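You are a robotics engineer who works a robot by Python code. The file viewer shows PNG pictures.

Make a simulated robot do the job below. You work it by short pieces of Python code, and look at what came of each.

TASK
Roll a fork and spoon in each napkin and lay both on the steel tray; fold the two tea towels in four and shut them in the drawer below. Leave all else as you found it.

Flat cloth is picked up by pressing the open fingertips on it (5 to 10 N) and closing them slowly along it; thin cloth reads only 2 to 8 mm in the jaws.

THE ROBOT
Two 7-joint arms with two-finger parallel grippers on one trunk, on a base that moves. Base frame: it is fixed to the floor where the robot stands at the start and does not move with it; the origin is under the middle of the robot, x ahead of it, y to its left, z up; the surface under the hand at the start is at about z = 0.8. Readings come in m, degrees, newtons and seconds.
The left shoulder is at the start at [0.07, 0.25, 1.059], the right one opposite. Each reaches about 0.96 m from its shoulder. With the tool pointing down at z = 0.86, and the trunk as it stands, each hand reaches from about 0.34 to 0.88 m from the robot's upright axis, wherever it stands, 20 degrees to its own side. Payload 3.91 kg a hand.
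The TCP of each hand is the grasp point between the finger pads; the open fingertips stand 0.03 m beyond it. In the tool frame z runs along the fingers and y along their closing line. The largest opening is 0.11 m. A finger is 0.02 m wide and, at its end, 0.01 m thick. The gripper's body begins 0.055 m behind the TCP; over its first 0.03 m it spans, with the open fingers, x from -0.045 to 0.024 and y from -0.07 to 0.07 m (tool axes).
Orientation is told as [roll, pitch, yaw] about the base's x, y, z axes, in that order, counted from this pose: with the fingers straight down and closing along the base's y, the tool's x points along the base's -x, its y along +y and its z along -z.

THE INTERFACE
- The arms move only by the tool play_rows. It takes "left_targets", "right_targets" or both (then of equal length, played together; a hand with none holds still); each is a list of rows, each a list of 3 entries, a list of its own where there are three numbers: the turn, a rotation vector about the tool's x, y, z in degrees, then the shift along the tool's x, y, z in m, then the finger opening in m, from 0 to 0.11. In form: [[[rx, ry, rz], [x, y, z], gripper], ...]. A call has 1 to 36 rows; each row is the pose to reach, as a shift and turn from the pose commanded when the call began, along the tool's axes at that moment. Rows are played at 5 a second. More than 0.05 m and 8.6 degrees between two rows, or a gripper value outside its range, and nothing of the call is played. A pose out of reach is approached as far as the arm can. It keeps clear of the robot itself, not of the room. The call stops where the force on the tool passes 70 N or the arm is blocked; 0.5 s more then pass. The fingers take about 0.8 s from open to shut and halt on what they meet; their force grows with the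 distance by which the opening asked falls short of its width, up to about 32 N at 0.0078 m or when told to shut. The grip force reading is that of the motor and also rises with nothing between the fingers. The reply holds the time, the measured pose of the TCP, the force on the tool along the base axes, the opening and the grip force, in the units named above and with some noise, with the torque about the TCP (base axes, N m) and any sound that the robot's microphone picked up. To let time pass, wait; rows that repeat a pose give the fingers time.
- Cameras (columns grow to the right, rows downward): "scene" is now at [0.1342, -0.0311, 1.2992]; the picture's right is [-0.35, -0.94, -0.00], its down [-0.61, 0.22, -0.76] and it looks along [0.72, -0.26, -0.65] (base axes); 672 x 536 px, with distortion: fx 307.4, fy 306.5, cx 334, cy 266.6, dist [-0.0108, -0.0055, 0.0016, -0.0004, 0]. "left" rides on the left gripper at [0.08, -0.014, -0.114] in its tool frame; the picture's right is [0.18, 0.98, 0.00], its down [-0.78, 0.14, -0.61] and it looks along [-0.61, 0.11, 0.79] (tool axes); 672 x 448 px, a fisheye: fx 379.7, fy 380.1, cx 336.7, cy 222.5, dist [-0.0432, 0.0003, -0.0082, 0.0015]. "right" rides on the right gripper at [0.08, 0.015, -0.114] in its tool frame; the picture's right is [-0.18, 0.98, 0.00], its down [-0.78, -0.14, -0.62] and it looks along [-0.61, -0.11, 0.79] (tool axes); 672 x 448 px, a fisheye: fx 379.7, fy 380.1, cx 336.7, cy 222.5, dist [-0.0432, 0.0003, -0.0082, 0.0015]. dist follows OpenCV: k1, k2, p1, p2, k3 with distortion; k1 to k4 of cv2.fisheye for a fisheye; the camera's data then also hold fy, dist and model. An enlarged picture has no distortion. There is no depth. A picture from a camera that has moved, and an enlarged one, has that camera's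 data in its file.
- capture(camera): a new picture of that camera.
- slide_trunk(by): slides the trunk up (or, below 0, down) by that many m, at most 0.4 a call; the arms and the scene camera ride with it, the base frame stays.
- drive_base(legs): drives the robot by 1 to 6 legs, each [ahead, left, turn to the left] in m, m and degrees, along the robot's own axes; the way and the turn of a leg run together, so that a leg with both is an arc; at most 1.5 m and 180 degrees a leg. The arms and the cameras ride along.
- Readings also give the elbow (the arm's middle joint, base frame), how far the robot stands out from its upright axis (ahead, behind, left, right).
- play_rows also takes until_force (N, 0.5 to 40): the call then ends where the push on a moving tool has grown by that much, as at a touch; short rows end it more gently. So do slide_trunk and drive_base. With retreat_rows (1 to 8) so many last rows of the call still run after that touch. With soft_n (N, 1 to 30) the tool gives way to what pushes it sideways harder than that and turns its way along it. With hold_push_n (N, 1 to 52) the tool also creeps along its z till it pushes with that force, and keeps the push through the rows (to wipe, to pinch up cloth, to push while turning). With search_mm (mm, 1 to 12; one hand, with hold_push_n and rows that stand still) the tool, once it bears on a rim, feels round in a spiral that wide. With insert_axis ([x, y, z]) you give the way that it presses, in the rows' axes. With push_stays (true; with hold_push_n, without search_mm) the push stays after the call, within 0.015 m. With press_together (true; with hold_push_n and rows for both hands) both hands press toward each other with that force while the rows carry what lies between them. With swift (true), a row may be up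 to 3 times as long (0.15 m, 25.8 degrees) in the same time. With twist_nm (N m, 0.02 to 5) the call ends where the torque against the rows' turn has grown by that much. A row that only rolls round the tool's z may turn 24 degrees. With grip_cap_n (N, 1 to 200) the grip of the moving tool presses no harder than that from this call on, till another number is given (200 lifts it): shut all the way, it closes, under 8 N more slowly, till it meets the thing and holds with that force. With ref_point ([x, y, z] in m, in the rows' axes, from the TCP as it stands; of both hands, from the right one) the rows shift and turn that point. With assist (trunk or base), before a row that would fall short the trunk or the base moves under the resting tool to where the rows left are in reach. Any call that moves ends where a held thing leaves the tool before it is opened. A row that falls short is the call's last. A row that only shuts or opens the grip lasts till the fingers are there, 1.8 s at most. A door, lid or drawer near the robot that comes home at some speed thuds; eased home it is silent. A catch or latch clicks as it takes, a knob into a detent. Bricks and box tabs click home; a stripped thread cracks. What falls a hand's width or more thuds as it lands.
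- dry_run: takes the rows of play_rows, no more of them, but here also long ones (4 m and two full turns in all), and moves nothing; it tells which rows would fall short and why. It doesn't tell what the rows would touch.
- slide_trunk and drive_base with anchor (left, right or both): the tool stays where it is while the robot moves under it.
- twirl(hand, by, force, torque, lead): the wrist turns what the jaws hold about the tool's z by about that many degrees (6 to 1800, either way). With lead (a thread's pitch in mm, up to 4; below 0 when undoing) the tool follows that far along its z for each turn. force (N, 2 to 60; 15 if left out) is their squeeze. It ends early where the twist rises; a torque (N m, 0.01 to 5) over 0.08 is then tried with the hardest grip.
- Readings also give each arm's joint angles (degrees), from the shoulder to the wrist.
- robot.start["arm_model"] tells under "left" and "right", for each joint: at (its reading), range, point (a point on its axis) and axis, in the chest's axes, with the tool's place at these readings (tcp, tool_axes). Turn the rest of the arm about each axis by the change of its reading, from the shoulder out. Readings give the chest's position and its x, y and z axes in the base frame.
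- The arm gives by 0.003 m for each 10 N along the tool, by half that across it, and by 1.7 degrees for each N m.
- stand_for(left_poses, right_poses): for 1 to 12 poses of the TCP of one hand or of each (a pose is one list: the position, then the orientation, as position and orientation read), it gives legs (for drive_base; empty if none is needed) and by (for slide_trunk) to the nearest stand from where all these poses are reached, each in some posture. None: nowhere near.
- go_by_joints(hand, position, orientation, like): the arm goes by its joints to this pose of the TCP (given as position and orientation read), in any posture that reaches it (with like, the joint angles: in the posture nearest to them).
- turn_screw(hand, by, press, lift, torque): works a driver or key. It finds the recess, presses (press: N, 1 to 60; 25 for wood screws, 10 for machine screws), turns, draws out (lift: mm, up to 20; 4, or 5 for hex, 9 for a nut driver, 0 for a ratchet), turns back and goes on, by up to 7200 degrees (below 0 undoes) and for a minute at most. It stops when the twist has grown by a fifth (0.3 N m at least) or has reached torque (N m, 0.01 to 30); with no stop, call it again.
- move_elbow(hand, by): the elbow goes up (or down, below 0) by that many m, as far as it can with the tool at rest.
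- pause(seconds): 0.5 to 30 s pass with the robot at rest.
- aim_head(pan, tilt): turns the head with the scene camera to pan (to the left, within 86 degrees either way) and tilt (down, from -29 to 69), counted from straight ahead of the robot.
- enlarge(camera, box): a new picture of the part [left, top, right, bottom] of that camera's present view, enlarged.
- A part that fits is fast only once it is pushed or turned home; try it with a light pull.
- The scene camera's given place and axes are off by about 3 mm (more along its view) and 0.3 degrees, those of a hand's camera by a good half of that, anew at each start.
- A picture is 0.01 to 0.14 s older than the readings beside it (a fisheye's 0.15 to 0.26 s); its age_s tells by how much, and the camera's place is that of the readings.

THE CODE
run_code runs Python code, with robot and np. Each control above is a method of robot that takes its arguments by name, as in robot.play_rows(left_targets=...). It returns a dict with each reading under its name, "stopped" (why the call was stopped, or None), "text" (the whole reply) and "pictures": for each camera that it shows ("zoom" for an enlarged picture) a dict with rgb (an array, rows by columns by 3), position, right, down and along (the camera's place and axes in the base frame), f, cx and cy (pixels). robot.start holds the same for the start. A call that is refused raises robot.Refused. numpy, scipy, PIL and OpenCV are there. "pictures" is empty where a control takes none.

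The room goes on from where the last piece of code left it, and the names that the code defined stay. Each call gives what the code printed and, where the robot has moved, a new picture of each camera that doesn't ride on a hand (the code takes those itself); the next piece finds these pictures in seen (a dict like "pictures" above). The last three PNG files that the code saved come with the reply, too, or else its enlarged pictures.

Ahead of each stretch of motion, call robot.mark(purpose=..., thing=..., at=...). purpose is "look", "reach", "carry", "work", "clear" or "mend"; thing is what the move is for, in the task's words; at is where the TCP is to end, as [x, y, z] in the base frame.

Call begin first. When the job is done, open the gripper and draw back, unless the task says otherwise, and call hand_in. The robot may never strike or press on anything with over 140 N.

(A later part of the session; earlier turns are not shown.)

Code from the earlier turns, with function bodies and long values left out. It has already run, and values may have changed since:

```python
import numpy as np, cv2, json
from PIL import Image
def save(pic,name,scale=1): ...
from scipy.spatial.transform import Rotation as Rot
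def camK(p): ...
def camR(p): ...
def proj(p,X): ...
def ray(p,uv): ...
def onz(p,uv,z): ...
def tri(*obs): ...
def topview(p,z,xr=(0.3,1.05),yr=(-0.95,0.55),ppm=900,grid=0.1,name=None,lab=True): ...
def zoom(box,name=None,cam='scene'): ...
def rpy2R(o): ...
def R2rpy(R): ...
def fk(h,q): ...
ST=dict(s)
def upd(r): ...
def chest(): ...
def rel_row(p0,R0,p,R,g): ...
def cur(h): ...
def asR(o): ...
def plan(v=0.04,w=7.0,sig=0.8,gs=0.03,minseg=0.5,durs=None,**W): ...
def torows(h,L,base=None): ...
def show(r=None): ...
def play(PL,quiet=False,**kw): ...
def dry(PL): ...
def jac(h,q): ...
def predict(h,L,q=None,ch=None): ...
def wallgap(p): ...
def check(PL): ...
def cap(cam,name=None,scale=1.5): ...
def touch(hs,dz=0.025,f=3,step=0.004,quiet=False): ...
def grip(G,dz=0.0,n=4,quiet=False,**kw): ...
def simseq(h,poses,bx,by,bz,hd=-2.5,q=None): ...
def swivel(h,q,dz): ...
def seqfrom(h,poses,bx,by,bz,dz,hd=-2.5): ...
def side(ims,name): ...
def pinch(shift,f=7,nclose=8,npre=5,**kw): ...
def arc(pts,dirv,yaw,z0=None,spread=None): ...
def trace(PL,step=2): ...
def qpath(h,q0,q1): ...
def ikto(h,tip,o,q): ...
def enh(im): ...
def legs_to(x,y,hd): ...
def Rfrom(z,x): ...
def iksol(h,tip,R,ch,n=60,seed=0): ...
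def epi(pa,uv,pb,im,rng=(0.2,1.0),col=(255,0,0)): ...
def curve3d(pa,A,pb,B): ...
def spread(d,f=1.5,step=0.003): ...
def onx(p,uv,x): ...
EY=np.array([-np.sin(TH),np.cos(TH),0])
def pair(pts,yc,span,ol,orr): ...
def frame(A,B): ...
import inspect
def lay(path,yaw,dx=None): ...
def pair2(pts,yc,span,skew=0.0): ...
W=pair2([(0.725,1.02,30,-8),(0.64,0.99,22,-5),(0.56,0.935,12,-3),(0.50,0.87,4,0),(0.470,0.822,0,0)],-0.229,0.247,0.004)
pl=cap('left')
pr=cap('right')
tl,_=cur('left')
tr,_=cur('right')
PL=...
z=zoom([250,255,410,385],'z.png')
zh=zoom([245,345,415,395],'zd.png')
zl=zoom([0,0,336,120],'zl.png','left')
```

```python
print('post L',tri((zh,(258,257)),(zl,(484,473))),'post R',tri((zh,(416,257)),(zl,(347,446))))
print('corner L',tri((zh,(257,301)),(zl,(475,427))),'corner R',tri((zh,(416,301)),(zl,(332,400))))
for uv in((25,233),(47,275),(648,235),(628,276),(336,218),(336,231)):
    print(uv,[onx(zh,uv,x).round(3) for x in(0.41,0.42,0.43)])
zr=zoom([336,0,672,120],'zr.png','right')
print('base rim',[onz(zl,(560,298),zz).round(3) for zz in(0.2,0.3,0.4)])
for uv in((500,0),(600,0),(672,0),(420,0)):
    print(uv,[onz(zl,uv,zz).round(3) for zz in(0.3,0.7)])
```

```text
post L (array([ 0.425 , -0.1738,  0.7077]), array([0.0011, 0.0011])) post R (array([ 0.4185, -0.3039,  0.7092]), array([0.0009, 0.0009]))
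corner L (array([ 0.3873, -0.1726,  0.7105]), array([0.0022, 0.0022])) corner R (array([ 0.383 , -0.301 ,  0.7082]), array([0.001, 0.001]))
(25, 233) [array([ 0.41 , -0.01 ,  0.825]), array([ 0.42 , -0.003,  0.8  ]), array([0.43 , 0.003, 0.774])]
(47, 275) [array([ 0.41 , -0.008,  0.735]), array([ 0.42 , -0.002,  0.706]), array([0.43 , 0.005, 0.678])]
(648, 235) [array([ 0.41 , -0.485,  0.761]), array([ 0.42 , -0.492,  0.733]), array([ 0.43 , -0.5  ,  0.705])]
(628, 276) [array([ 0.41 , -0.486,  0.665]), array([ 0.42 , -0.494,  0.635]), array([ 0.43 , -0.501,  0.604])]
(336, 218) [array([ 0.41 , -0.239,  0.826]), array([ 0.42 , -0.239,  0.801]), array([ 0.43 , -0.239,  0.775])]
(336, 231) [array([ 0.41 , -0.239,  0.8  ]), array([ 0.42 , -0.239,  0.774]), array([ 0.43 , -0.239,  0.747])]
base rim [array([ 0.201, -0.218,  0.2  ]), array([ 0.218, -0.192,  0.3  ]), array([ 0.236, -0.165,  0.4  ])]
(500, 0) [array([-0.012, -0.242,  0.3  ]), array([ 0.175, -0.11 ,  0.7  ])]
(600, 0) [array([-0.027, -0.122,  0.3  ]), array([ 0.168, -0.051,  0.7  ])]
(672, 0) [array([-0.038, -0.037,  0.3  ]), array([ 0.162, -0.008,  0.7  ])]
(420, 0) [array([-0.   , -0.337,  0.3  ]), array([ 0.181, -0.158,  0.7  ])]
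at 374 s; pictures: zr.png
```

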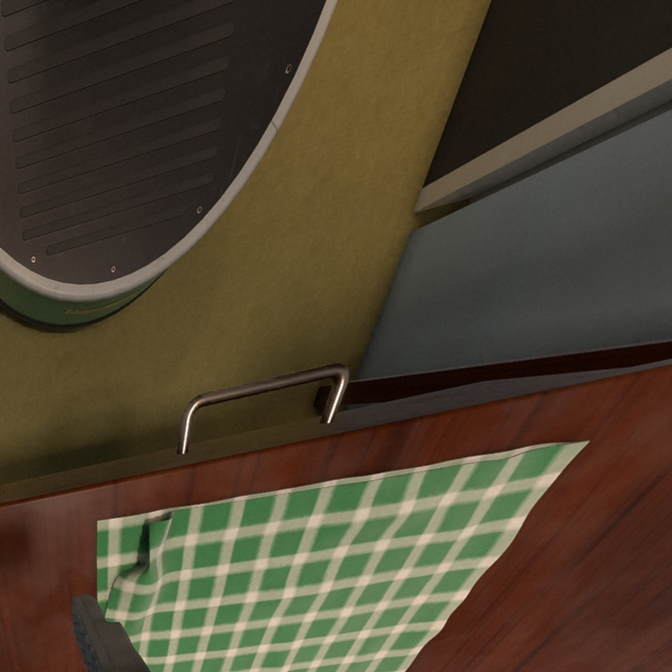

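```python
RZ=Rot.from_euler('z',-2.6,degrees=True).as_matrix();EX=RZ@np.array([1,0,0.]);EYY=RZ@np.array([0,1,0.])
def Rh(down,sgn=1):
    a=np.radians(down);return RZ@Rfrom(np.array([np.cos(a),0,-np.sin(a)]),np.array([0,sgn,0.]))
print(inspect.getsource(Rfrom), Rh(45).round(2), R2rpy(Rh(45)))
BAR=np.array([0.385,-0.225,0.7095])
def hp(D,down,dep=0.014): 
    R=Rh(down);return BAR-EX*D+R[:,2]*dep,R
R45=Rh(45)
PL=plan(left=[([0.36,-0.12,0.86],Rh(60),0.034),(BAR-R45[:,2]*0.035,R45,0.034)],v=0.04,w=8)
check(PL);trace(PL,4)
PL2=plan(left=[([0.36,-0.12,0.86],Rh(60),0.034),(BAR-R45[:,2]*0.035,R45,0.034),(*hp(0,45),0),(*hp(0.12,50),0),(*hp(0.2,70),0),(*hp(0.3,85),0),(*hp(0.34,88),0)],v=0.05,w=8.5,sig=0.3)
trace(PL2,3);print(dry(PL2))
```

```text
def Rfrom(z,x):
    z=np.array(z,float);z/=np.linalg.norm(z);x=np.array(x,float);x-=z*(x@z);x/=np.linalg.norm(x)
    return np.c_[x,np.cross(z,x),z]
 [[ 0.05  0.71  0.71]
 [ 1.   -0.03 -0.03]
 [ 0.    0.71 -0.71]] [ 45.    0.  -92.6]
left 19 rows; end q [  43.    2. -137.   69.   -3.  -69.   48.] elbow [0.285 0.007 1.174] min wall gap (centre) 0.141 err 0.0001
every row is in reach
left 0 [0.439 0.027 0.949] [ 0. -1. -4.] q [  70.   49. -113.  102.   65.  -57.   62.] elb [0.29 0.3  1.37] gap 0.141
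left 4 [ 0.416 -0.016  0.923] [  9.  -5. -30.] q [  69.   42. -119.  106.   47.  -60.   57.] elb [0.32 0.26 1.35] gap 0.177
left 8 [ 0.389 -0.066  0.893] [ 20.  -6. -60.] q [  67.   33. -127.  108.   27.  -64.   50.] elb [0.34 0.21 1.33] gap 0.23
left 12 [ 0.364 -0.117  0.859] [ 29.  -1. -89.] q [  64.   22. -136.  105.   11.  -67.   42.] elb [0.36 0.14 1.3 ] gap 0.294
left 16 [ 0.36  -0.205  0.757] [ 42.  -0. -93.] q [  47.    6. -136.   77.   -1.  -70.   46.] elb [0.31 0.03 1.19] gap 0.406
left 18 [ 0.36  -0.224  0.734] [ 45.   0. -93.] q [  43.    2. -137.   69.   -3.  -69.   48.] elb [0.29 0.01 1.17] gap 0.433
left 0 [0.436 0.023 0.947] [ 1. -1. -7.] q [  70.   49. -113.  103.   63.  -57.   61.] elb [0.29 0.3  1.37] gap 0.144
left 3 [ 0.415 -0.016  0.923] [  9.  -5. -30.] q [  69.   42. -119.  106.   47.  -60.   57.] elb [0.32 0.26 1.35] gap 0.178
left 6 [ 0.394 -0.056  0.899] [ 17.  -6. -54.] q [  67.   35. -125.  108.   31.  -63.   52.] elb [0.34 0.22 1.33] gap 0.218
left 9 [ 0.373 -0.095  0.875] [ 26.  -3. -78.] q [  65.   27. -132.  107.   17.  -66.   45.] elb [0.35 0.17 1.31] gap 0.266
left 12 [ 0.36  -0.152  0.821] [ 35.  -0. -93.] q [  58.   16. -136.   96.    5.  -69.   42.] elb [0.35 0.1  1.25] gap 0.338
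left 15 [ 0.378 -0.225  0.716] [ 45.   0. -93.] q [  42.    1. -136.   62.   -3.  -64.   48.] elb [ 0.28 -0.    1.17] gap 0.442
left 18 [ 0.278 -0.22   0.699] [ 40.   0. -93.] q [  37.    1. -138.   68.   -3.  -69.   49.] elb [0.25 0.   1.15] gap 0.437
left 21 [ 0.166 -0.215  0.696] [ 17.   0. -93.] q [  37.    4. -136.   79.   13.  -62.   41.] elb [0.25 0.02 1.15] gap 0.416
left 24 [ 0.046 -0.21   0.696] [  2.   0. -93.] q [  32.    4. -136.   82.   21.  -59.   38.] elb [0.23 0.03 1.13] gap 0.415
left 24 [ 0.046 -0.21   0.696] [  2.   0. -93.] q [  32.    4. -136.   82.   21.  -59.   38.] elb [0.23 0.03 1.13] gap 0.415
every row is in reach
at 374 s; pictures: scene
```

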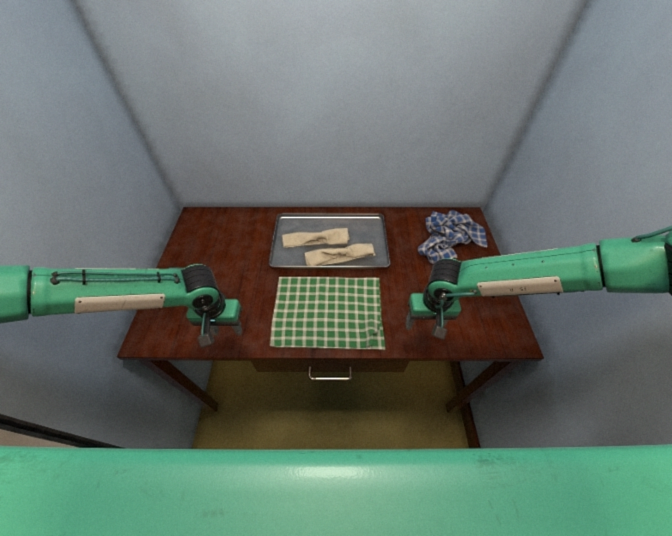

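```python
robot.mark(purpose='reach',thing='drawer',at=list(map(float,BAR-R45[:,2]*0.016)))
r=play(PL)
pl=cap('left')
im=pl['rgb'].copy()
for y in(-0.175,-0.2,-0.225,-0.25,-0.275,-0.30):
    p=np.array([0.385+0.0454*(y+0.237),y,0.7095]);u,v=proj(pl,p[None])[0];cv2.circle(im,(int(round(u)),int(round(v))),2,(255,0,0),-1)
Image.fromarray(im).resize((1344,896),Image.BICUBIC).save('l.png')
```

```text
stopped: None | t 378.6
left tip [ 0.3602 -0.2242  0.7345] rpy [44.6, 0.2, -92.2] F [0.0, 0.0, 0.7] open 0.0346 gf 0.1 
    q [36.6, 7.6, -122.6, 69.5, -11.6, -68.3, 37.6] elbow [0.251, 0.0439, 1.1498]
right tip [ 0.4406 -0.4915  0.95  ] rpy [0.1, -0.5, -3.4] F [-0.2, -0.3, -0.2] open 0.0694 gf 0.0 
    q [77.4, 41.2, -121.2, 98.7, -109.5, 53.1, -112.4] elbow [0.2881, -0.7449, 1.3979]
base [-0.0645, -0.2294, -2.9] chest [-0.056, -0.2299, 1.4757] out [0.56, 0.29, 0.37, 0.59]
{"left joints allow a turn about the tool's z of": [220.0, -190.0]}
at 379 s; pictures: scene, l.png
```

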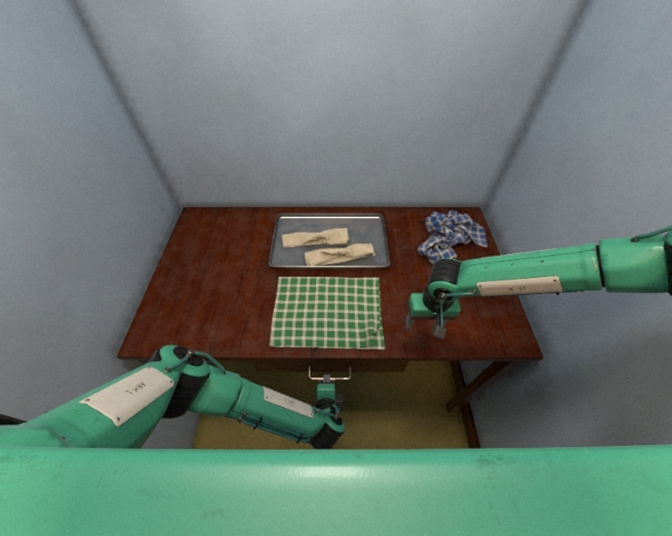

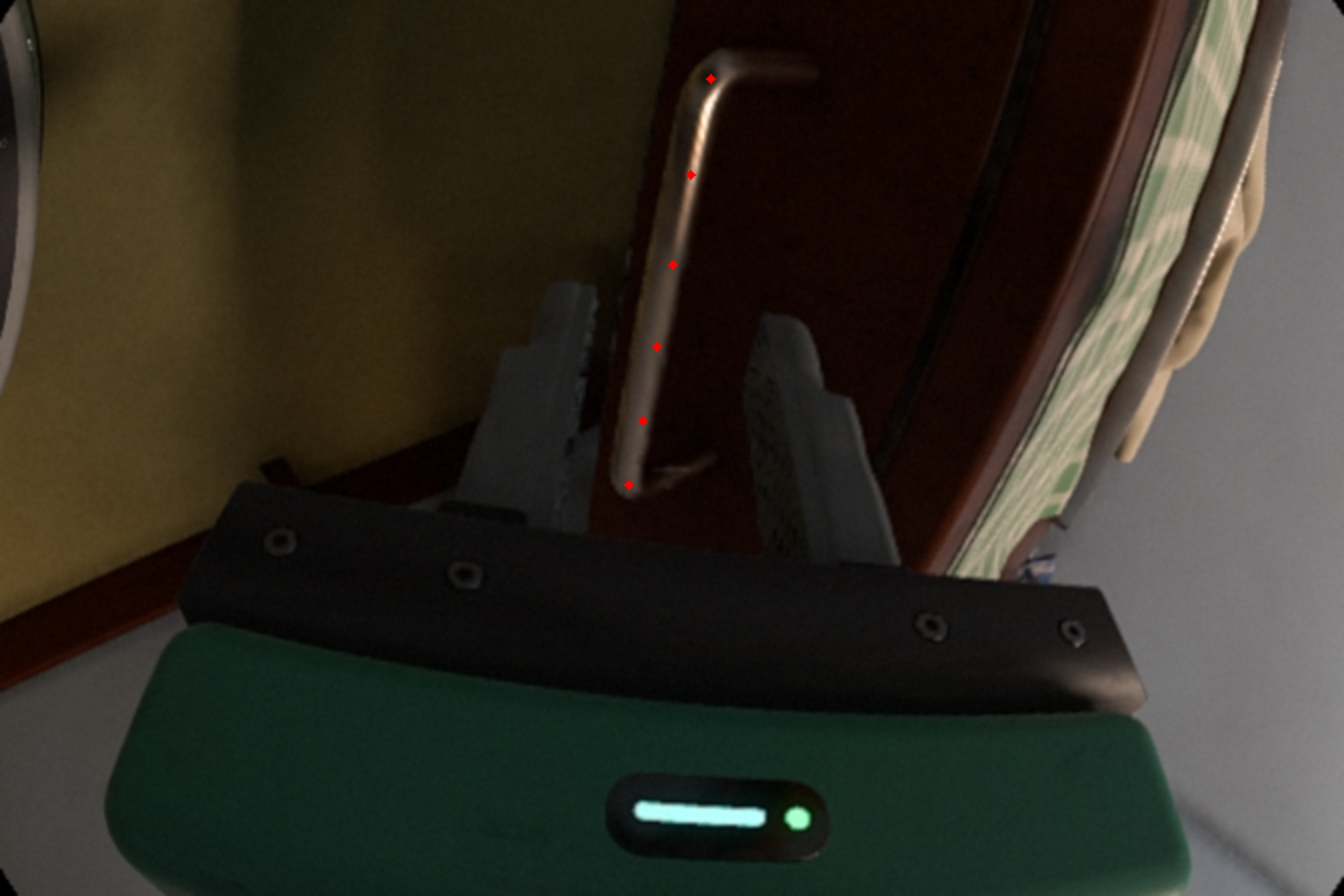

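```python
r=play(plan(left=[(*hp(0,45,0.016),0.026)],v=0.02,sig=0.5),quiet=True)
r=grip({'left':0.0},n=2)
robot.mark(purpose='work',thing='drawer',at=list(map(float,hp(0.2,70,-0.014)[0])))
PL=plan(left=[(*hp(0.015,45,0.016),0),(*hp(0.10,50,0.016),0),(*hp(0.2,70,0.016),0)],v=[0.006,0.02,0.02],w=6,sig=0.7)
r=play(PL,soft_n=6)
pl=cap('left','l.png',1);pr=cap('right','r.png',1)
z=zoom([220,330,440,470],'z.png')
```

```text
stopped: None | t 380.9
left tip [ 0.3947 -0.2247  0.6963] rpy [44.9, 0.1, -92.7] F [-2.6, 0.6, 0.5] open 0.0096 gf 31.5 
    q [34.5, 3.8, -121.8, 55.7, -12.9, -58.8, 39.1] elbow [0.2391, 0.0178, 1.1399]
right tip [ 0.4406 -0.4914  0.9501] rpy [0.1, -0.5, -3.4] F [-0.3, -0.3, -0.1] open 0.0694 gf 0.0 
    q [77.4, 41.2, -121.2, 98.7, -109.5, 53.1, -112.4] elbow [0.2881, -0.7449, 1.3979]
base [-0.0645, -0.2294, -2.9] chest [-0.0561, -0.2298, 1.4757] out [0.56, 0.29, 0.34, 0.59]
{'left_mean force': [-1.68, 0.31, 0.3], 'right_mean force': [-0.15, -0.29, -0.15], "left joints allow a turn about the tool's z of": [220.0, -180.0]}
stopped: None | t 384.3
left tip [ 0.1977 -0.2148  0.695 ] rpy [20.9, 0.0, -92.5] F [7.4, 3.8, 3.8] open 0.0099 gf 32.3 
    q [28.1, 11.6, -118.1, 77.4, 0.8, -63.9, 27.3] elbow [0.201, 0.0733, 1.123]
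right tip [ 0.4408 -0.4908  0.95  ] rpy [0.1, -0.5, -3.4] F [-0.1, -0.1, 0.0] open 0.0694 gf 0.0 
    q [77.4, 41.2, -121.2, 98.7, -109.5, 53.0, -112.3] elbow [0.2881, -0.7449, 1.3979]
base [-0.0644, -0.2294, -2.9] chest [-0.0555, -0.229, 1.4759] out [0.56, 0.29, 0.4, 0.59]
{"left joints allow a turn about the tool's z of": [220.0, -220.0]}
at 384 s; pictures: scene, l.png, r.png, z.png
```

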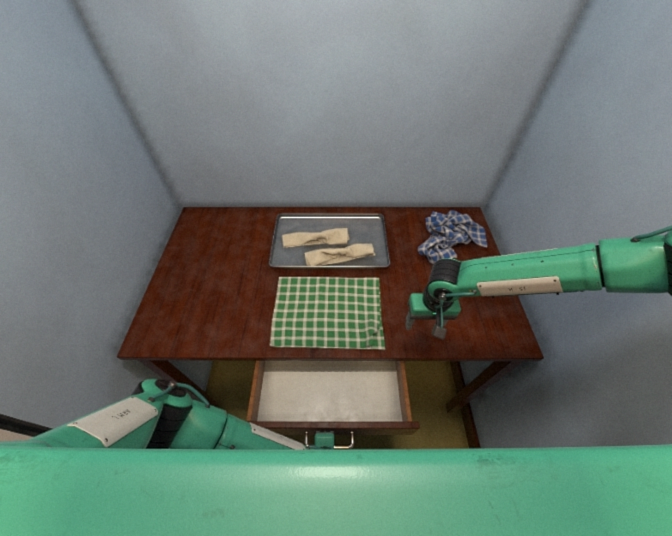

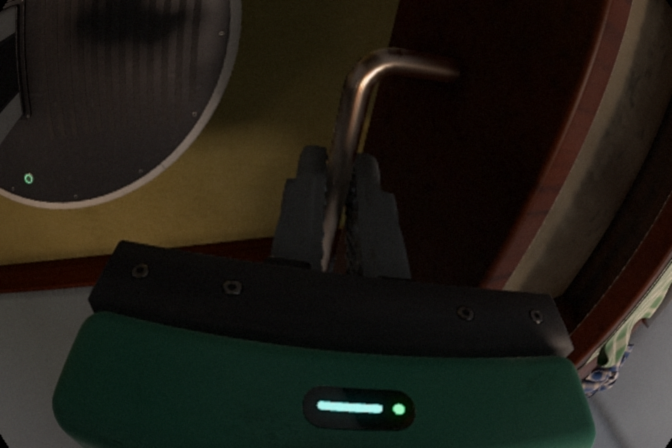

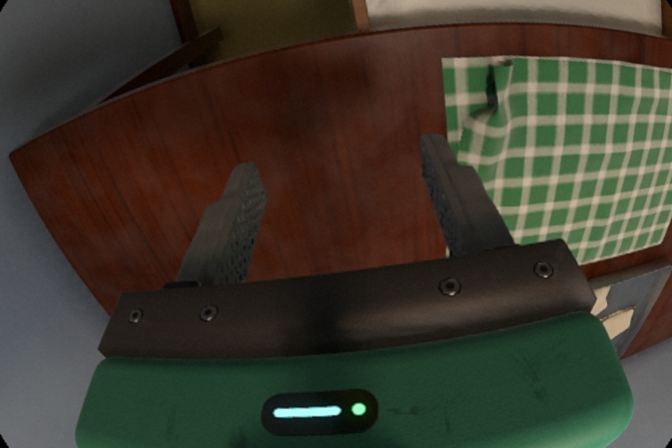

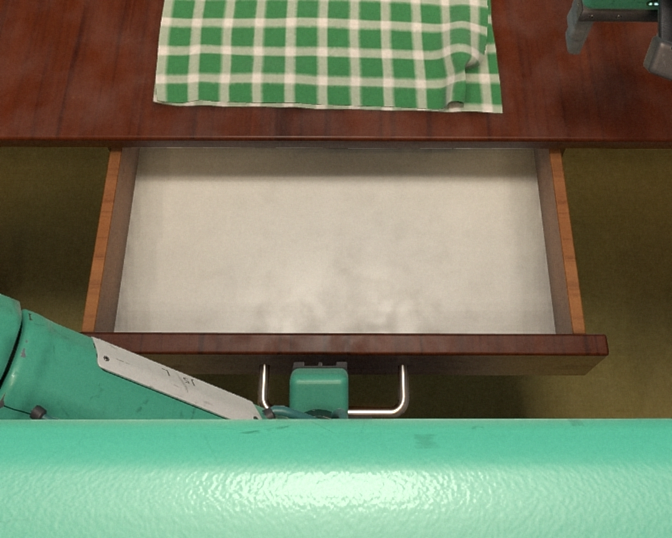

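```python
robot.mark(purpose='work',thing='drawer',at=list(map(float,hp(0.325,85,-0.014)[0])))
PL=plan(left=[(*hp(0.325,85,0.016),0)],v=0.012,w=6,sig=0.4)
print(dry(PL))
r=play(PL,soft_n=6,until_force=10)
pl=cap('left','l.png',1)
z=zoom([220,330,440,470],'z.png')
```

```text
every row is in reach
stopped: None | t 389.9
left tip [ 0.062  -0.2081  0.6954] rpy [4.9, 0.0, -92.6] F [8.3, 5.7, 0.6] open 0.0099 gf 32.3 
    q [21.4, 13.3, -117.4, 82.7, 9.4, -63.8, 22.7] elbow [0.1591, 0.0872, 1.107]
right tip [ 0.4409 -0.4907  0.9502] rpy [0.1, -0.5, -3.4] F [-0.1, -0.2, 0.0] open 0.0694 gf 0.0 
    q [77.4, 41.2, -121.2, 98.7, -109.5, 53.1, -112.4] elbow [0.2881, -0.7449, 1.3979]
base [-0.0644, -0.2294, -2.9] chest [-0.0556, -0.2288, 1.4758] out [0.56, 0.29, 0.41, 0.59]
{"left joints allow a turn about the tool's z of": [220.0, -220.0]}
at 390 s; pictures: scene, l.png, z.png
```

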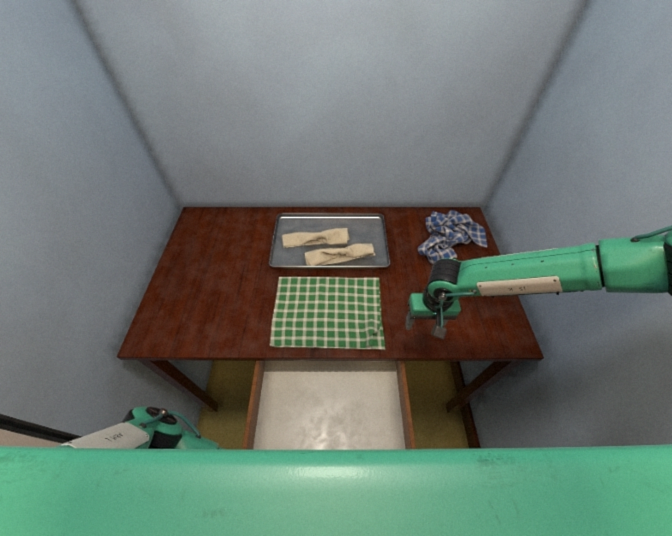

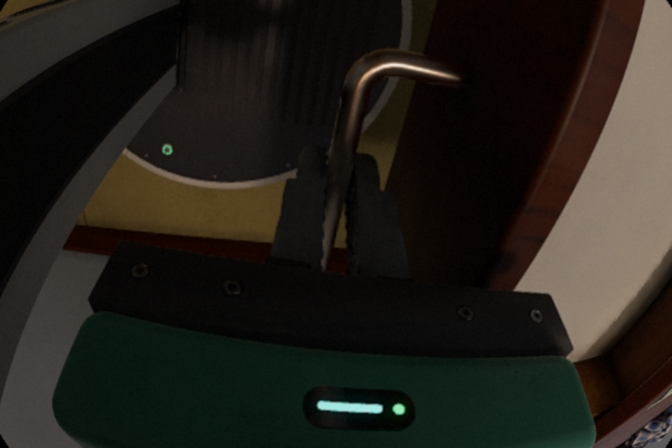

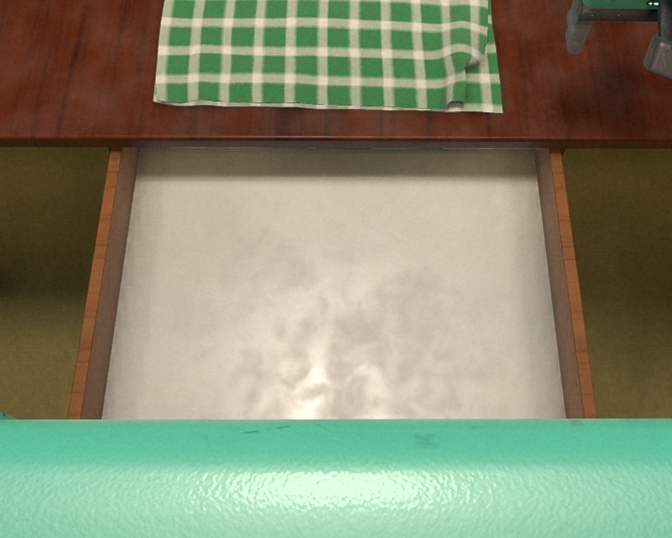

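```python
zr=zoom([250,0,672,110],'zr.png','right')
print('column foot',[onz(pl,(180,50),zz).round(3) for zz in(0.28,0.32)])
for zz in(0.75,0.76): print('top',zz,[onz(z,uv,zz).round(3)[:2] for uv in((122,148),(85,418),(550,150),(583,418))])
for zz in(0.67,0.68): print('floor',zz,[onz(z,uv,zz).round(3)[:2] for uv in((137,148),(103,418),(535,150),(565,418))])
bx,by=-0.056,-0.229
for cz in(1.22,):
    q=np.array(ST['right_joint angles'])
    print('trunk',cz)
    simseq('right',[([0.70,-0.2465,0.81],[0,-15,-3])],bx,by,cz)
    simseq('left',[([0.2,-0.2,0.95+cz-1.476+0.1],[0,0,-45]),([0.464,-0.231,0.81],[0,-8,-3])],bx,by,cz)
for cz in(1.40,1.33):
    print('trunk',cz)
    simseq('right',[([0.70,-0.2465,1.0],[0,-15,-3]),([0.39,-0.31,0.87],[0,-22,-3]),([0.40,-0.09,0.70],[0,-22,-3])],bx,by,cz)
    simseq('left',[([0.2,-0.2,0.95],[0,0,-45]),([0.464,-0.231,1.0],[0,-8,-3]),([0.155,-0.30,0.87],[0,0,-3]),([0.165,-0.08,0.70],[0,0,-3])],bx,by,cz)
```

```text
column foot [array([-0.134, -0.255,  0.28 ]), array([-0.121, -0.246,  0.32 ])]
top 0.75 [array([ 0.438, -0.017]), array([ 0.196, -0.009]), array([ 0.415, -0.461]), array([ 0.175, -0.447])]
top 0.76 [array([ 0.434, -0.019]), array([ 0.194, -0.011]), array([ 0.411, -0.459]), array([ 0.173, -0.444])]
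floor 0.67 [array([ 0.468, -0.016]), array([ 0.205, -0.007]), array([ 0.445, -0.463]), array([ 0.184, -0.447])]
floor 0.68 [array([ 0.464, -0.018]), array([ 0.204, -0.009]), array([ 0.441, -0.461]), array([ 0.183, -0.445])]
trunk 1.22
   right [ 0.7    -0.2465  0.81  ] [0, -15, -3] q [  81.    1. -109.   50.  -98.   61. -124.] elb [ 0.39 -0.49  1.15] gap 0.177 err 0.0
   left [ 0.2   -0.2    0.794] [0, 0, -45] q [  34.   24.  -83.  132.   39. -108.   53.] elb [0.24 0.15 0.91] gap 0.281 err 0.0
   left [ 0.464 -0.231  0.81 ] [0, -8, -3] q [  43.   17.  -63.  102.   39. -102.   65.] elb [0.3  0.1  0.94] gap 0.287 err 0.0
trunk 1.4
   right [ 0.7    -0.2465  1.    ] [0, -15, -3] q [  81.    1. -108.   51.  -98.   61. -124.] elb [ 0.39 -0.49  1.34] gap 0.176 err 0.0
   right [ 0.39 -0.31  0.87] [0, -22, -3] q [  72.   20. -126.  109. -147.   67.  -65.] elb [ 0.35 -0.61  1.27] gap 0.296 err 0.0
   right [ 0.4  -0.09  0.7 ] [0, -22, -3] q [  48.  -15. -124.   52. -142.   55.  -74.] elb [ 0.28 -0.37  1.14] gap 0.311 err 0.0
   left [ 0.2  -0.2   0.95] [0, 0, -45] q [  33.   25.  -85.  130.   37. -105.   52.] elb [0.23 0.16 1.09] gap 0.279 err 0.0
   left [ 0.464 -0.231  1.   ] [0, -8, -3] q [  44.   17.  -63.  102.   40. -103.   66.] elb [0.3  0.11 1.13] gap 0.282 err 0.0
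   left [ 0.155 -0.3    0.87 ] [0, 0, -3] q [  20.   10.  -85.  112.   21. -103.   89.] elb [0.16 0.07 1.03] gap 0.335 err 0.0
   left [ 0.165 -0.08   0.7  ] [0, 0, -3] q [ 15.  38. -87. 103.  18. -66.  79.] elb [0.12 0.25 1.08] gap 0.199 err 0.0
trunk 1.33
   right [ 0.7    -0.2465  1.    ] [0, -15, -3] q [  87.    4. -107.   57.  -96.   66. -122.] elb [ 0.4  -0.5   1.31] gap 0.175 err 0.0
   right [ 0.39 -0.31  0.87] [0, -22, -3] q [  80.   21. -124.  117. -141.   71.  -65.] elb [ 0.36 -0.63  1.25] gap 0.285 err 0.0
   right [ 0.4  -0.09  0.7 ] [0, -22, -3] q [  57.  -12. -123.   68. -140.   63.  -70.] elb [ 0.32 -0.39  1.11] gap 0.301 err 0.0
   left [ 0.2  -0.2   0.95] [0, 0, -45] q [  35.   21.  -78.  136.   44. -115.   56.] elb [0.25 0.14 1.02] gap 0.284 err 0.0
   left [ 0.464 -0.231  1.   ] [0, -8, -3] q [  47.   15.  -58.  106.   44. -112.   67.] elb [0.32 0.09 1.07] gap 0.304 err 0.0
   left [ 0.155 -0.3    0.87 ] [0, 0, -3] q [  22.    8.  -83.  120.   25. -113.   92.] elb [0.18 0.05 0.96] gap 0.347 err 0.0
   left [ 0.165 -0.08   0.7  ] [0, 0, -3] q [ 16.  42. -86. 115.  20. -75.  81.] elb [0.12 0.27 1.03] gap 0.177 err 0.0
at 390 s; pictures: zr.png
```

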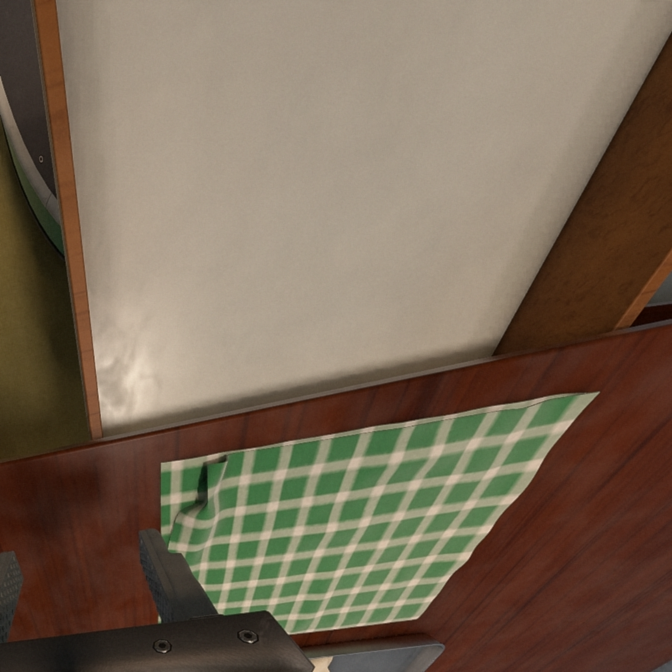

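```python
def ony(p,uv,y):
    d=ray(p,uv)[0];o=np.array(p['position']);return o+d*(y-o[1])/d[1]
print('floor line',ony(zr,(560,240),-0.012).round(3),ony(zr,(500,345),-0.015).round(3),'top',ony(zr,(640,295),-0.015).round(3))
tl,Rl=cur('left')
ON=[0,0,-3.4];OF=[0,-16,-3.4]
PL=plan(left=[(tl+[0,0,0.004],None,0.028),(tl+[0,0,0.045],None,0.03),([0.2,-0.21,0.85],[0,0,-65],0.05),([0.463,-0.231,1.095],ON,0.076)],
        right=[(None,None,None),([0.45,-0.48,0.96],None,0.07),([0.55,-0.39,1.02],[0,-6,-3.4],0.076),([0.70,-0.245,1.095],OF,0.076)],v=[0.02,0.025,0.045,0.045],w=8,durs=[3,0,0,0])
check(PL);trace(PL,4)
```

```text
floor line [ 0.371 -0.012  0.687] [ 0.444 -0.015  0.686] top [ 0.419 -0.015  0.765]
left 20 rows; end q [  50.   17.  -64.   99.   53. -105.   67.] elbow [0.328 0.104 1.232] min wall gap (centre) 0.289 err 0.0001
right 20 rows; end q [  84.    2. -108.   54.  -99.   62. -121.] elbow [ 0.396 -0.495  1.425] min wall gap (centre) 0.164 err 0.0001
every row is in reach
left 0 [ 0.062 -0.208  0.696] [  5.   0. -93.] q [  21.   13. -117.   83.   10.  -64.   22.] elb [0.16 0.09 1.11] gap 0.358
left 4 [ 0.063 -0.208  0.715] [  5.  -0. -92.] q [  22.   14. -117.   87.   10.  -66.   23.] elb [0.17 0.09 1.11] gap 0.35
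left 8 [ 0.156 -0.209  0.815] [  2.  -0. -74.] q [  30.   21. -105.  103.   23.  -76.   28.] elb [0.21 0.14 1.14] gap 0.305
left 12 [ 0.285 -0.217  0.929] [  0.  -0. -45.] q [ 37.  24. -87. 109.  38. -88.  42.] elb [0.26 0.15 1.18] gap 0.289
left 16 [ 0.41  -0.227  1.046] [  0.   0. -16.] q [  45.   20.  -70.  104.   50. -100.   60.] elb [0.3  0.12 1.21] gap 0.315
left 19 [ 0.463 -0.231  1.095] [ 0.  0. -3.] q [  50.   17.  -64.   99.   53. -105.   67.] elb [0.33 0.1  1.23] gap 0.334
right 0 [ 0.441 -0.491  0.95 ] [ 0. -0. -3.] q [  77.   41. -121.   98. -109.   53. -113.] elb [ 0.29 -0.74  1.4 ] gap 0.164
right 4 [ 0.445 -0.486  0.954] [ 0. -1. -3.] q [  78.   40. -121.   98. -108.   53. -113.] elb [ 0.29 -0.74  1.4 ] gap 0.167
right 8 [ 0.518 -0.419  1.001] [ 0. -4. -3.] q [  81.   31. -117.   91. -104.   58. -112.] elb [ 0.34 -0.69  1.41] gap 0.222
right 12 [ 0.598 -0.343  1.044] [ 0. -9. -3.] q [  83.   20. -113.   79. -101.   60. -114.] elb [ 0.37 -0.62  1.42] gap 0.296
right 16 [ 0.67  -0.274  1.08 ] [  0. -14.  -3.] q [  84.    8. -110.   63.  -99.   62. -118.] elb [ 0.39 -0.53  1.43] gap 0.378
right 19 [ 0.7   -0.245  1.095] [  0. -16.  -3.] q [  84.    2. -108.   54.  -99.   62. -121.] elb [ 0.4  -0.49  1.42] gap 0.418
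at 390 s; pictures: scene
```

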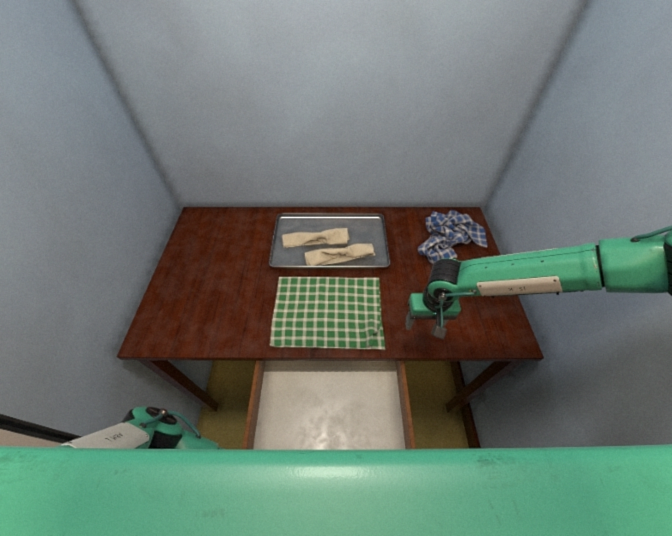

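```python
robot.mark(purpose='reach',thing='green tea towel',at=[0.463,-0.231,0.835])
r=grip({'left':0.027},n=2,quiet=True)
tl,Rl=cur('left')
PL=plan(left=[(tl+[-0.008,0,0.115],None,0.03),([0.2,-0.21,0.88],[0,0,-65],0.05),([0.463,-0.231,1.095],ON,0.076)],
        right=[([0.46,-0.47,0.965],None,0.07),([0.55,-0.39,1.02],[0,-6,-3.4],0.076),([0.70,-0.245,1.095],OF,0.076)],v=[0.03,0.04,0.045],w=8,sig=0.7)
print([ (a[0].round(3)) for a in PL['left'][:9]]);print(dry(PL))
r=play(PL,quiet=True);print(r['stopped'])
r=upd(robot.slide_trunk(by=-0.245));show(r)
pl=cap('left');pr=cap('right');side([pl['rgb'],pr['rgb']],'h.png')
a=topview(pl,0.800,(0.42,0.52),(-0.44,-0.02),2400,0.02);b=topview(pr,0.808,(0.65,0.75),(-0.44,-0.02),2400,0.02)
Image.fromarray(np.vstack([b,a])).save('t.png')
```

```text
[array([ 0.062, -0.208,  0.702]), array([ 0.06 , -0.208,  0.722]), array([ 0.058, -0.208,  0.751]), array([ 0.057, -0.208,  0.78 ]), array([ 0.065, -0.208,  0.807]), array([ 0.09 , -0.209,  0.827]), array([ 0.125, -0.209,  0.844]), array([ 0.16 , -0.21 ,  0.861]), array([ 0.195, -0.21 ,  0.88 ])]
every row is in reach
None
stopped: None | t 399.6
left tip [ 0.4616 -0.2374  0.846 ] rpy [-0.3, 0.7, -4.1] F [0.1, 0.1, 0.9] open 0.0758 gf 0.1 
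    q [51.4, 17.0, -66.7, 98.6, 54.8, -103.1, 68.1] elbow [0.333, 0.1041, 0.9951]
right tip [ 0.6991 -0.2429  0.8503] rpy [-0.3, -15.7, -3.2] F [-0.6, -0.5, -0.1] open 0.0755 gf 0.1 
    q [84.0, 2.1, -108.6, 54.9, -98.6, 62.5, -120.9] elbow [0.3949, -0.4951, 1.1831]
base [-0.0644, -0.2294, -2.9] chest [-0.0554, -0.228, 1.2307] out [0.78, 0.29, 0.42, 0.33]
at 400 s; pictures: scene, h.png, t.png
```

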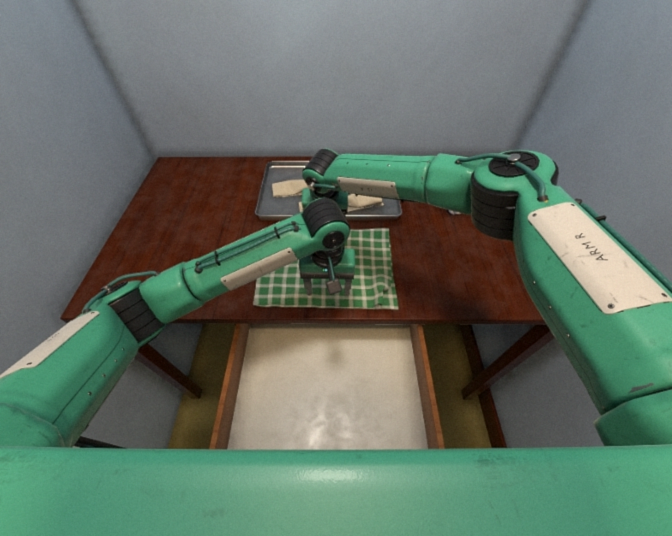

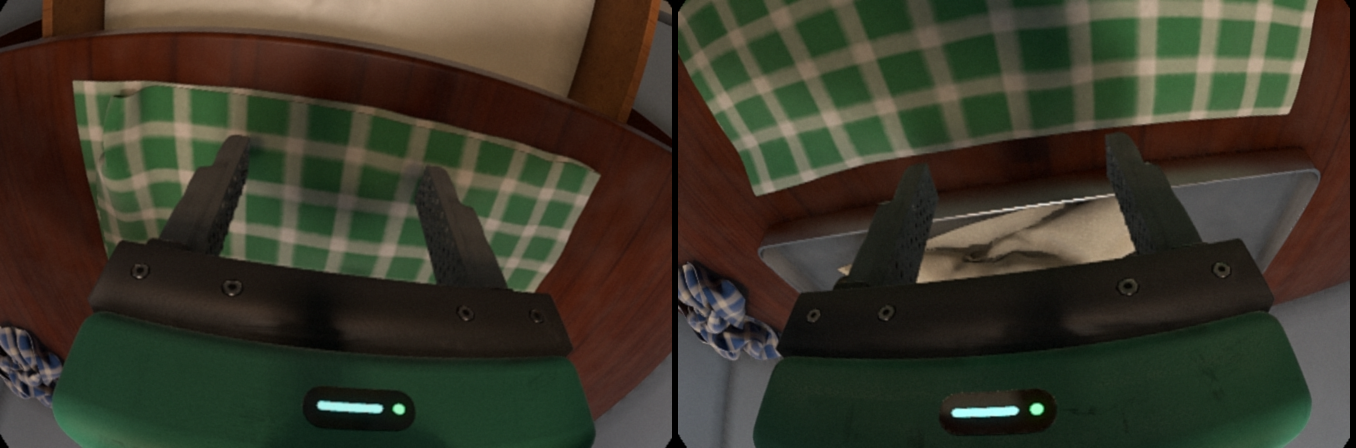

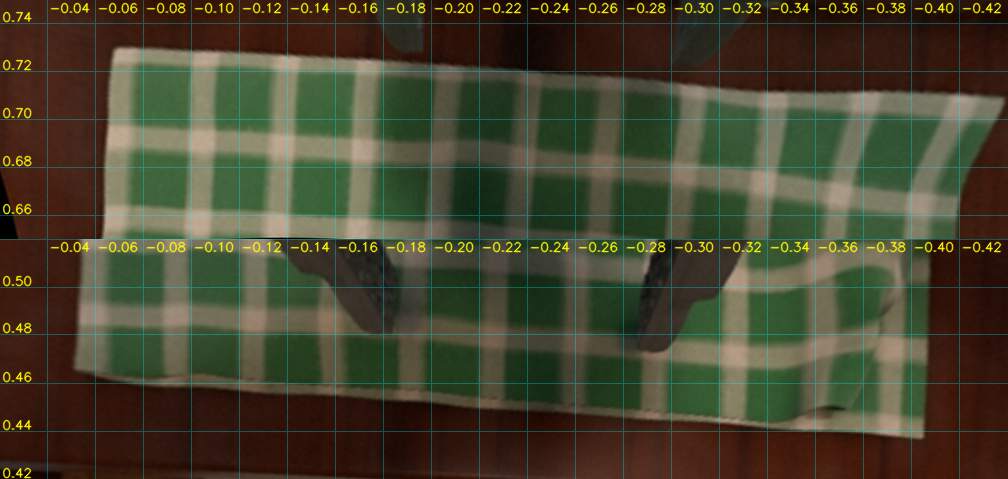

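```python
robot.mark(purpose='reach',thing='green tea towel',at=[0.4635,-0.228,0.831])
r=play(plan(left=[([0.4635,-0.228,0.811],[0,0,-4.2],0.076)],right=[([0.702,-0.2425,0.818],OF,0.076)],v=0.02,sig=0.5),quiet=True)
r=touch(['left','right'],dz=0.02,f=3,quiet=True);print(r['stopped'],cur('left')[0],cur('right')[0])
r=pinch({'left':[0,0,0],'right':[0,0,0]},f=8,nclose=14,npre=5)
pl=cap('left');pr=cap('right');side([pl['rgb'],pr['rgb']],'h.png')
z=zoom([240,215,420,335],'z.png')
```

```text
stopped in row 4 (right hand): the force on the tool changed by as much as was asked; the commanded pose now lies on the row's line, as far along as the tool got [ 0.46375971 -0.22779929  0.80110023] [ 0.70335841 -0.24392373  0.80946219]
stopped: None | t 414.9
left tip [ 0.4639 -0.2286  0.7999] rpy [-0.1, -0.2, -4.2] F [-0.5, -0.8, 9.3] open 0.0054 gf 5.4 
    q [48.2, 18.1, -68.3, 95.9, 50.8, -98.2, 65.4] elbow [0.3181, 0.1111, 0.979]
right tip [ 0.7041 -0.2436  0.8095] rpy [-0.1, -16.1, -3.5] F [-1.2, -0.7, 5.9] open 0.007 gf 11.7 
    q [80.0, 0.0, -109.3, 49.1, -99.7, 59.3, -122.7] elbow [0.3911, -0.4799, 1.155]
base [-0.0645, -0.2294, -2.9] chest [-0.0572, -0.228, 1.2306] out [0.78, 0.29, 0.43, 0.32]
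{'left_mean force': [-0.05, -0.25, 7.79], 'right_mean force': [-1.53, -0.81, 7.76], "left joints allow a turn about the tool's z of": [250.0, -130.0], "right joints allow a turn about the tool's z of": [300.0, -40.0]}
at 415 s; pictures: scene, h.png, z.png
```

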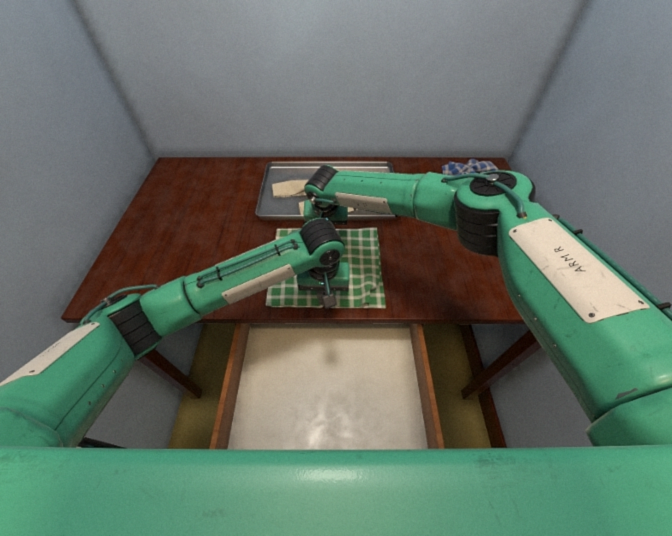

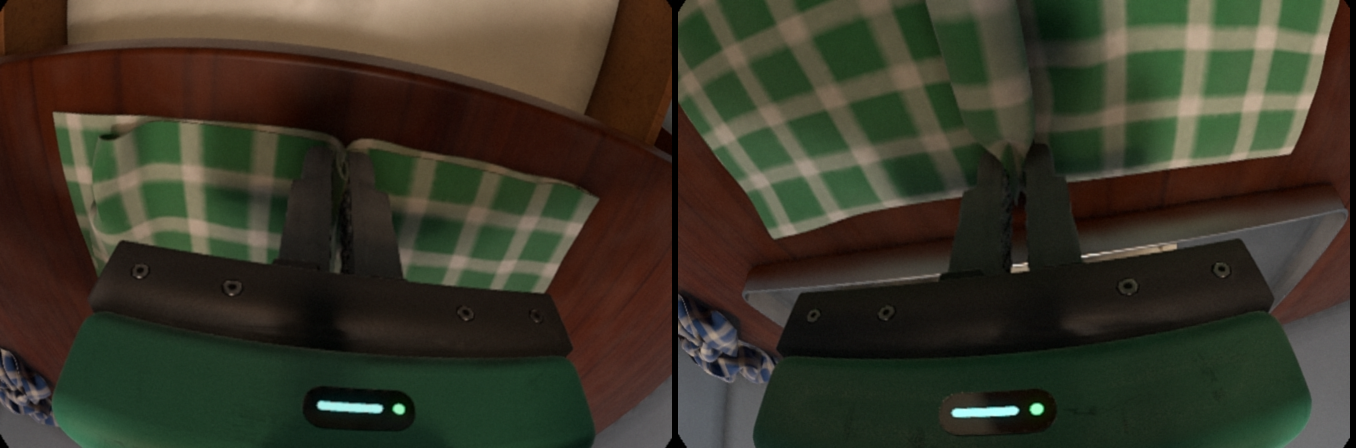

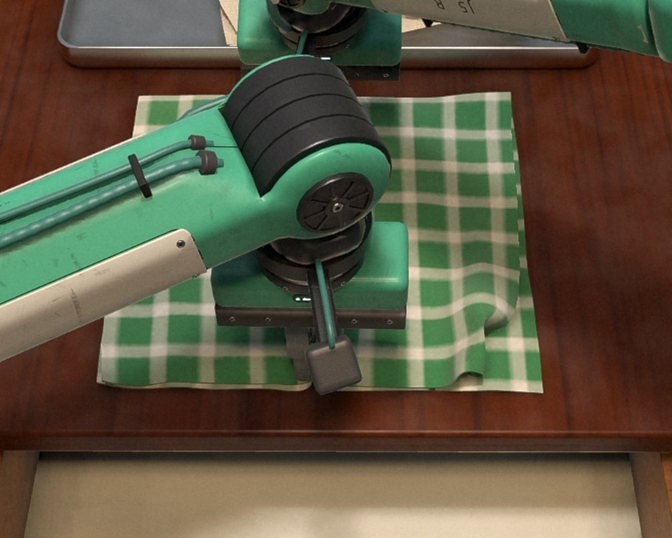

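```python
tl,_=cur('left');tr,_=cur('right');S0={'left':tl.copy(),'right':tr.copy()}
robot.mark(purpose='work',thing='green tea towel',at=[0.464,-0.229,1.03])
r=play(plan(left=[(None,None,0),(tl+[0,0,0.06],None,0)],right=[(None,None,0),(tr+[0,0,0.06],None,0)],v=0.014,durs=[1.5,0],sig=0.6))
zl=zoom([220,60,460,220],'zl.png','left')
z=zoom([255,225,405,335],'z.png')
```

```text
stopped: None | t 416.9
left tip [ 0.4638 -0.2284  0.8564] rpy [0.0, 0.0, -4.2] F [0.0, 0.1, 0.6] open 0.0051 gf 3.9 
    q [54.2, 19.0, -68.9, 100.2, 57.3, -102.1, 69.6] elbow [0.3411, 0.117, 1.0118]
right tip [ 0.7037 -0.2438  0.8659] rpy [-0.1, -16.0, -3.5] F [-0.9, -0.3, -0.2] open 0.0061 gf 8.3 
    q [85.1, 2.5, -107.8, 55.4, -98.3, 63.4, -120.9] elbow [0.3961, -0.4979, 1.19]
base [-0.0645, -0.2294, -2.9] chest [-0.0553, -0.2279, 1.2298] out [0.78, 0.29, 0.44, 0.33]
{"left joints allow a turn about the tool's z of": [250.0, -110.0], "right joints allow a turn about the tool's z of": [300.0, -50.0]}
at 417 s; pictures: scene, zl.png, z.png
```

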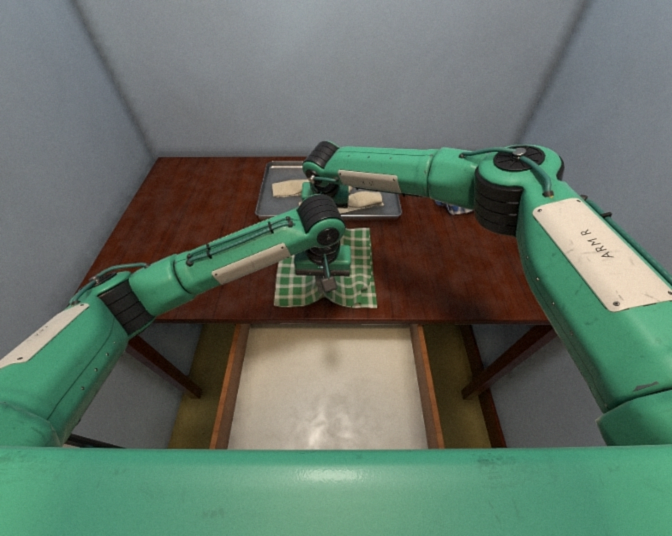

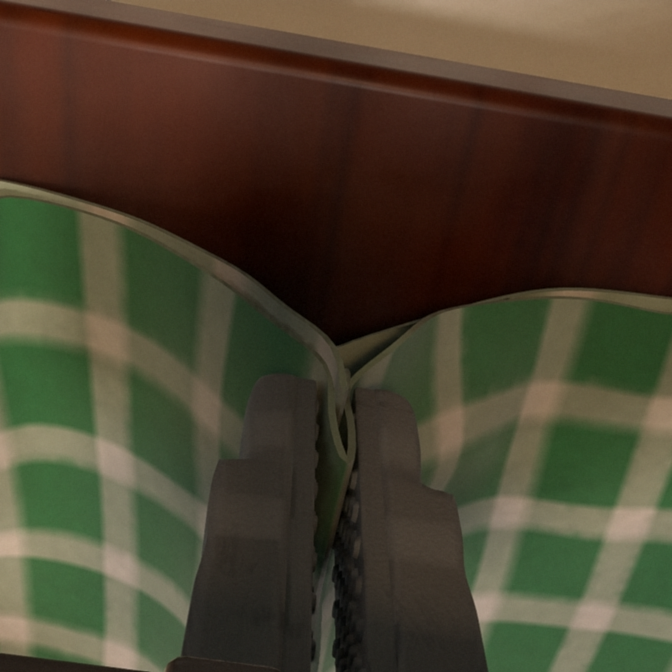

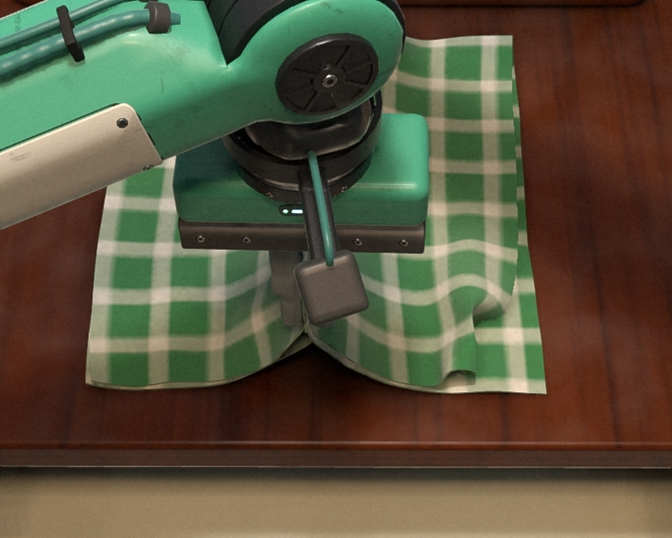

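```python
r=grip({'left':0.0,'right':0.0},n=2)
zl=zoom([300,120,385,205],'zl.png','left')
z=zoom([300,275,350,315],'z.png')
zr=zoom([270,90,400,220],'zr.png','right')
```

```text
stopped: None | t 417.4
left tip [ 0.4639 -0.2281  0.8566] rpy [0.0, 0.0, -4.2] F [0.1, 0.0, 0.5] open 0.0051 gf 3.8 
    q [54.2, 19.1, -68.8, 100.2, 57.3, -102.1, 69.6] elbow [0.3411, 0.117, 1.0118]
right tip [ 0.7038 -0.2438  0.866 ] rpy [-0.1, -16.1, -3.5] F [-1.0, -0.4, -0.1] open 0.0061 gf 8.2 
    q [85.1, 2.5, -107.8, 55.4, -98.3, 63.4, -120.9] elbow [0.3961, -0.4979, 1.19]
base [-0.0645, -0.2294, -2.9] chest [-0.0552, -0.2279, 1.23] out [0.78, 0.29, 0.44, 0.33]
{'left_mean force': [0.02, 0.1, 0.6], 'right_mean force': [-0.93, -0.44, -0.22], "left joints allow a turn about the tool's z of": [250.0, -110.0], "right joints allow a turn about the tool's z of": [300.0, -50.0]}
at 417 s; pictures: scene, zl.png, z.png, zr.png
```

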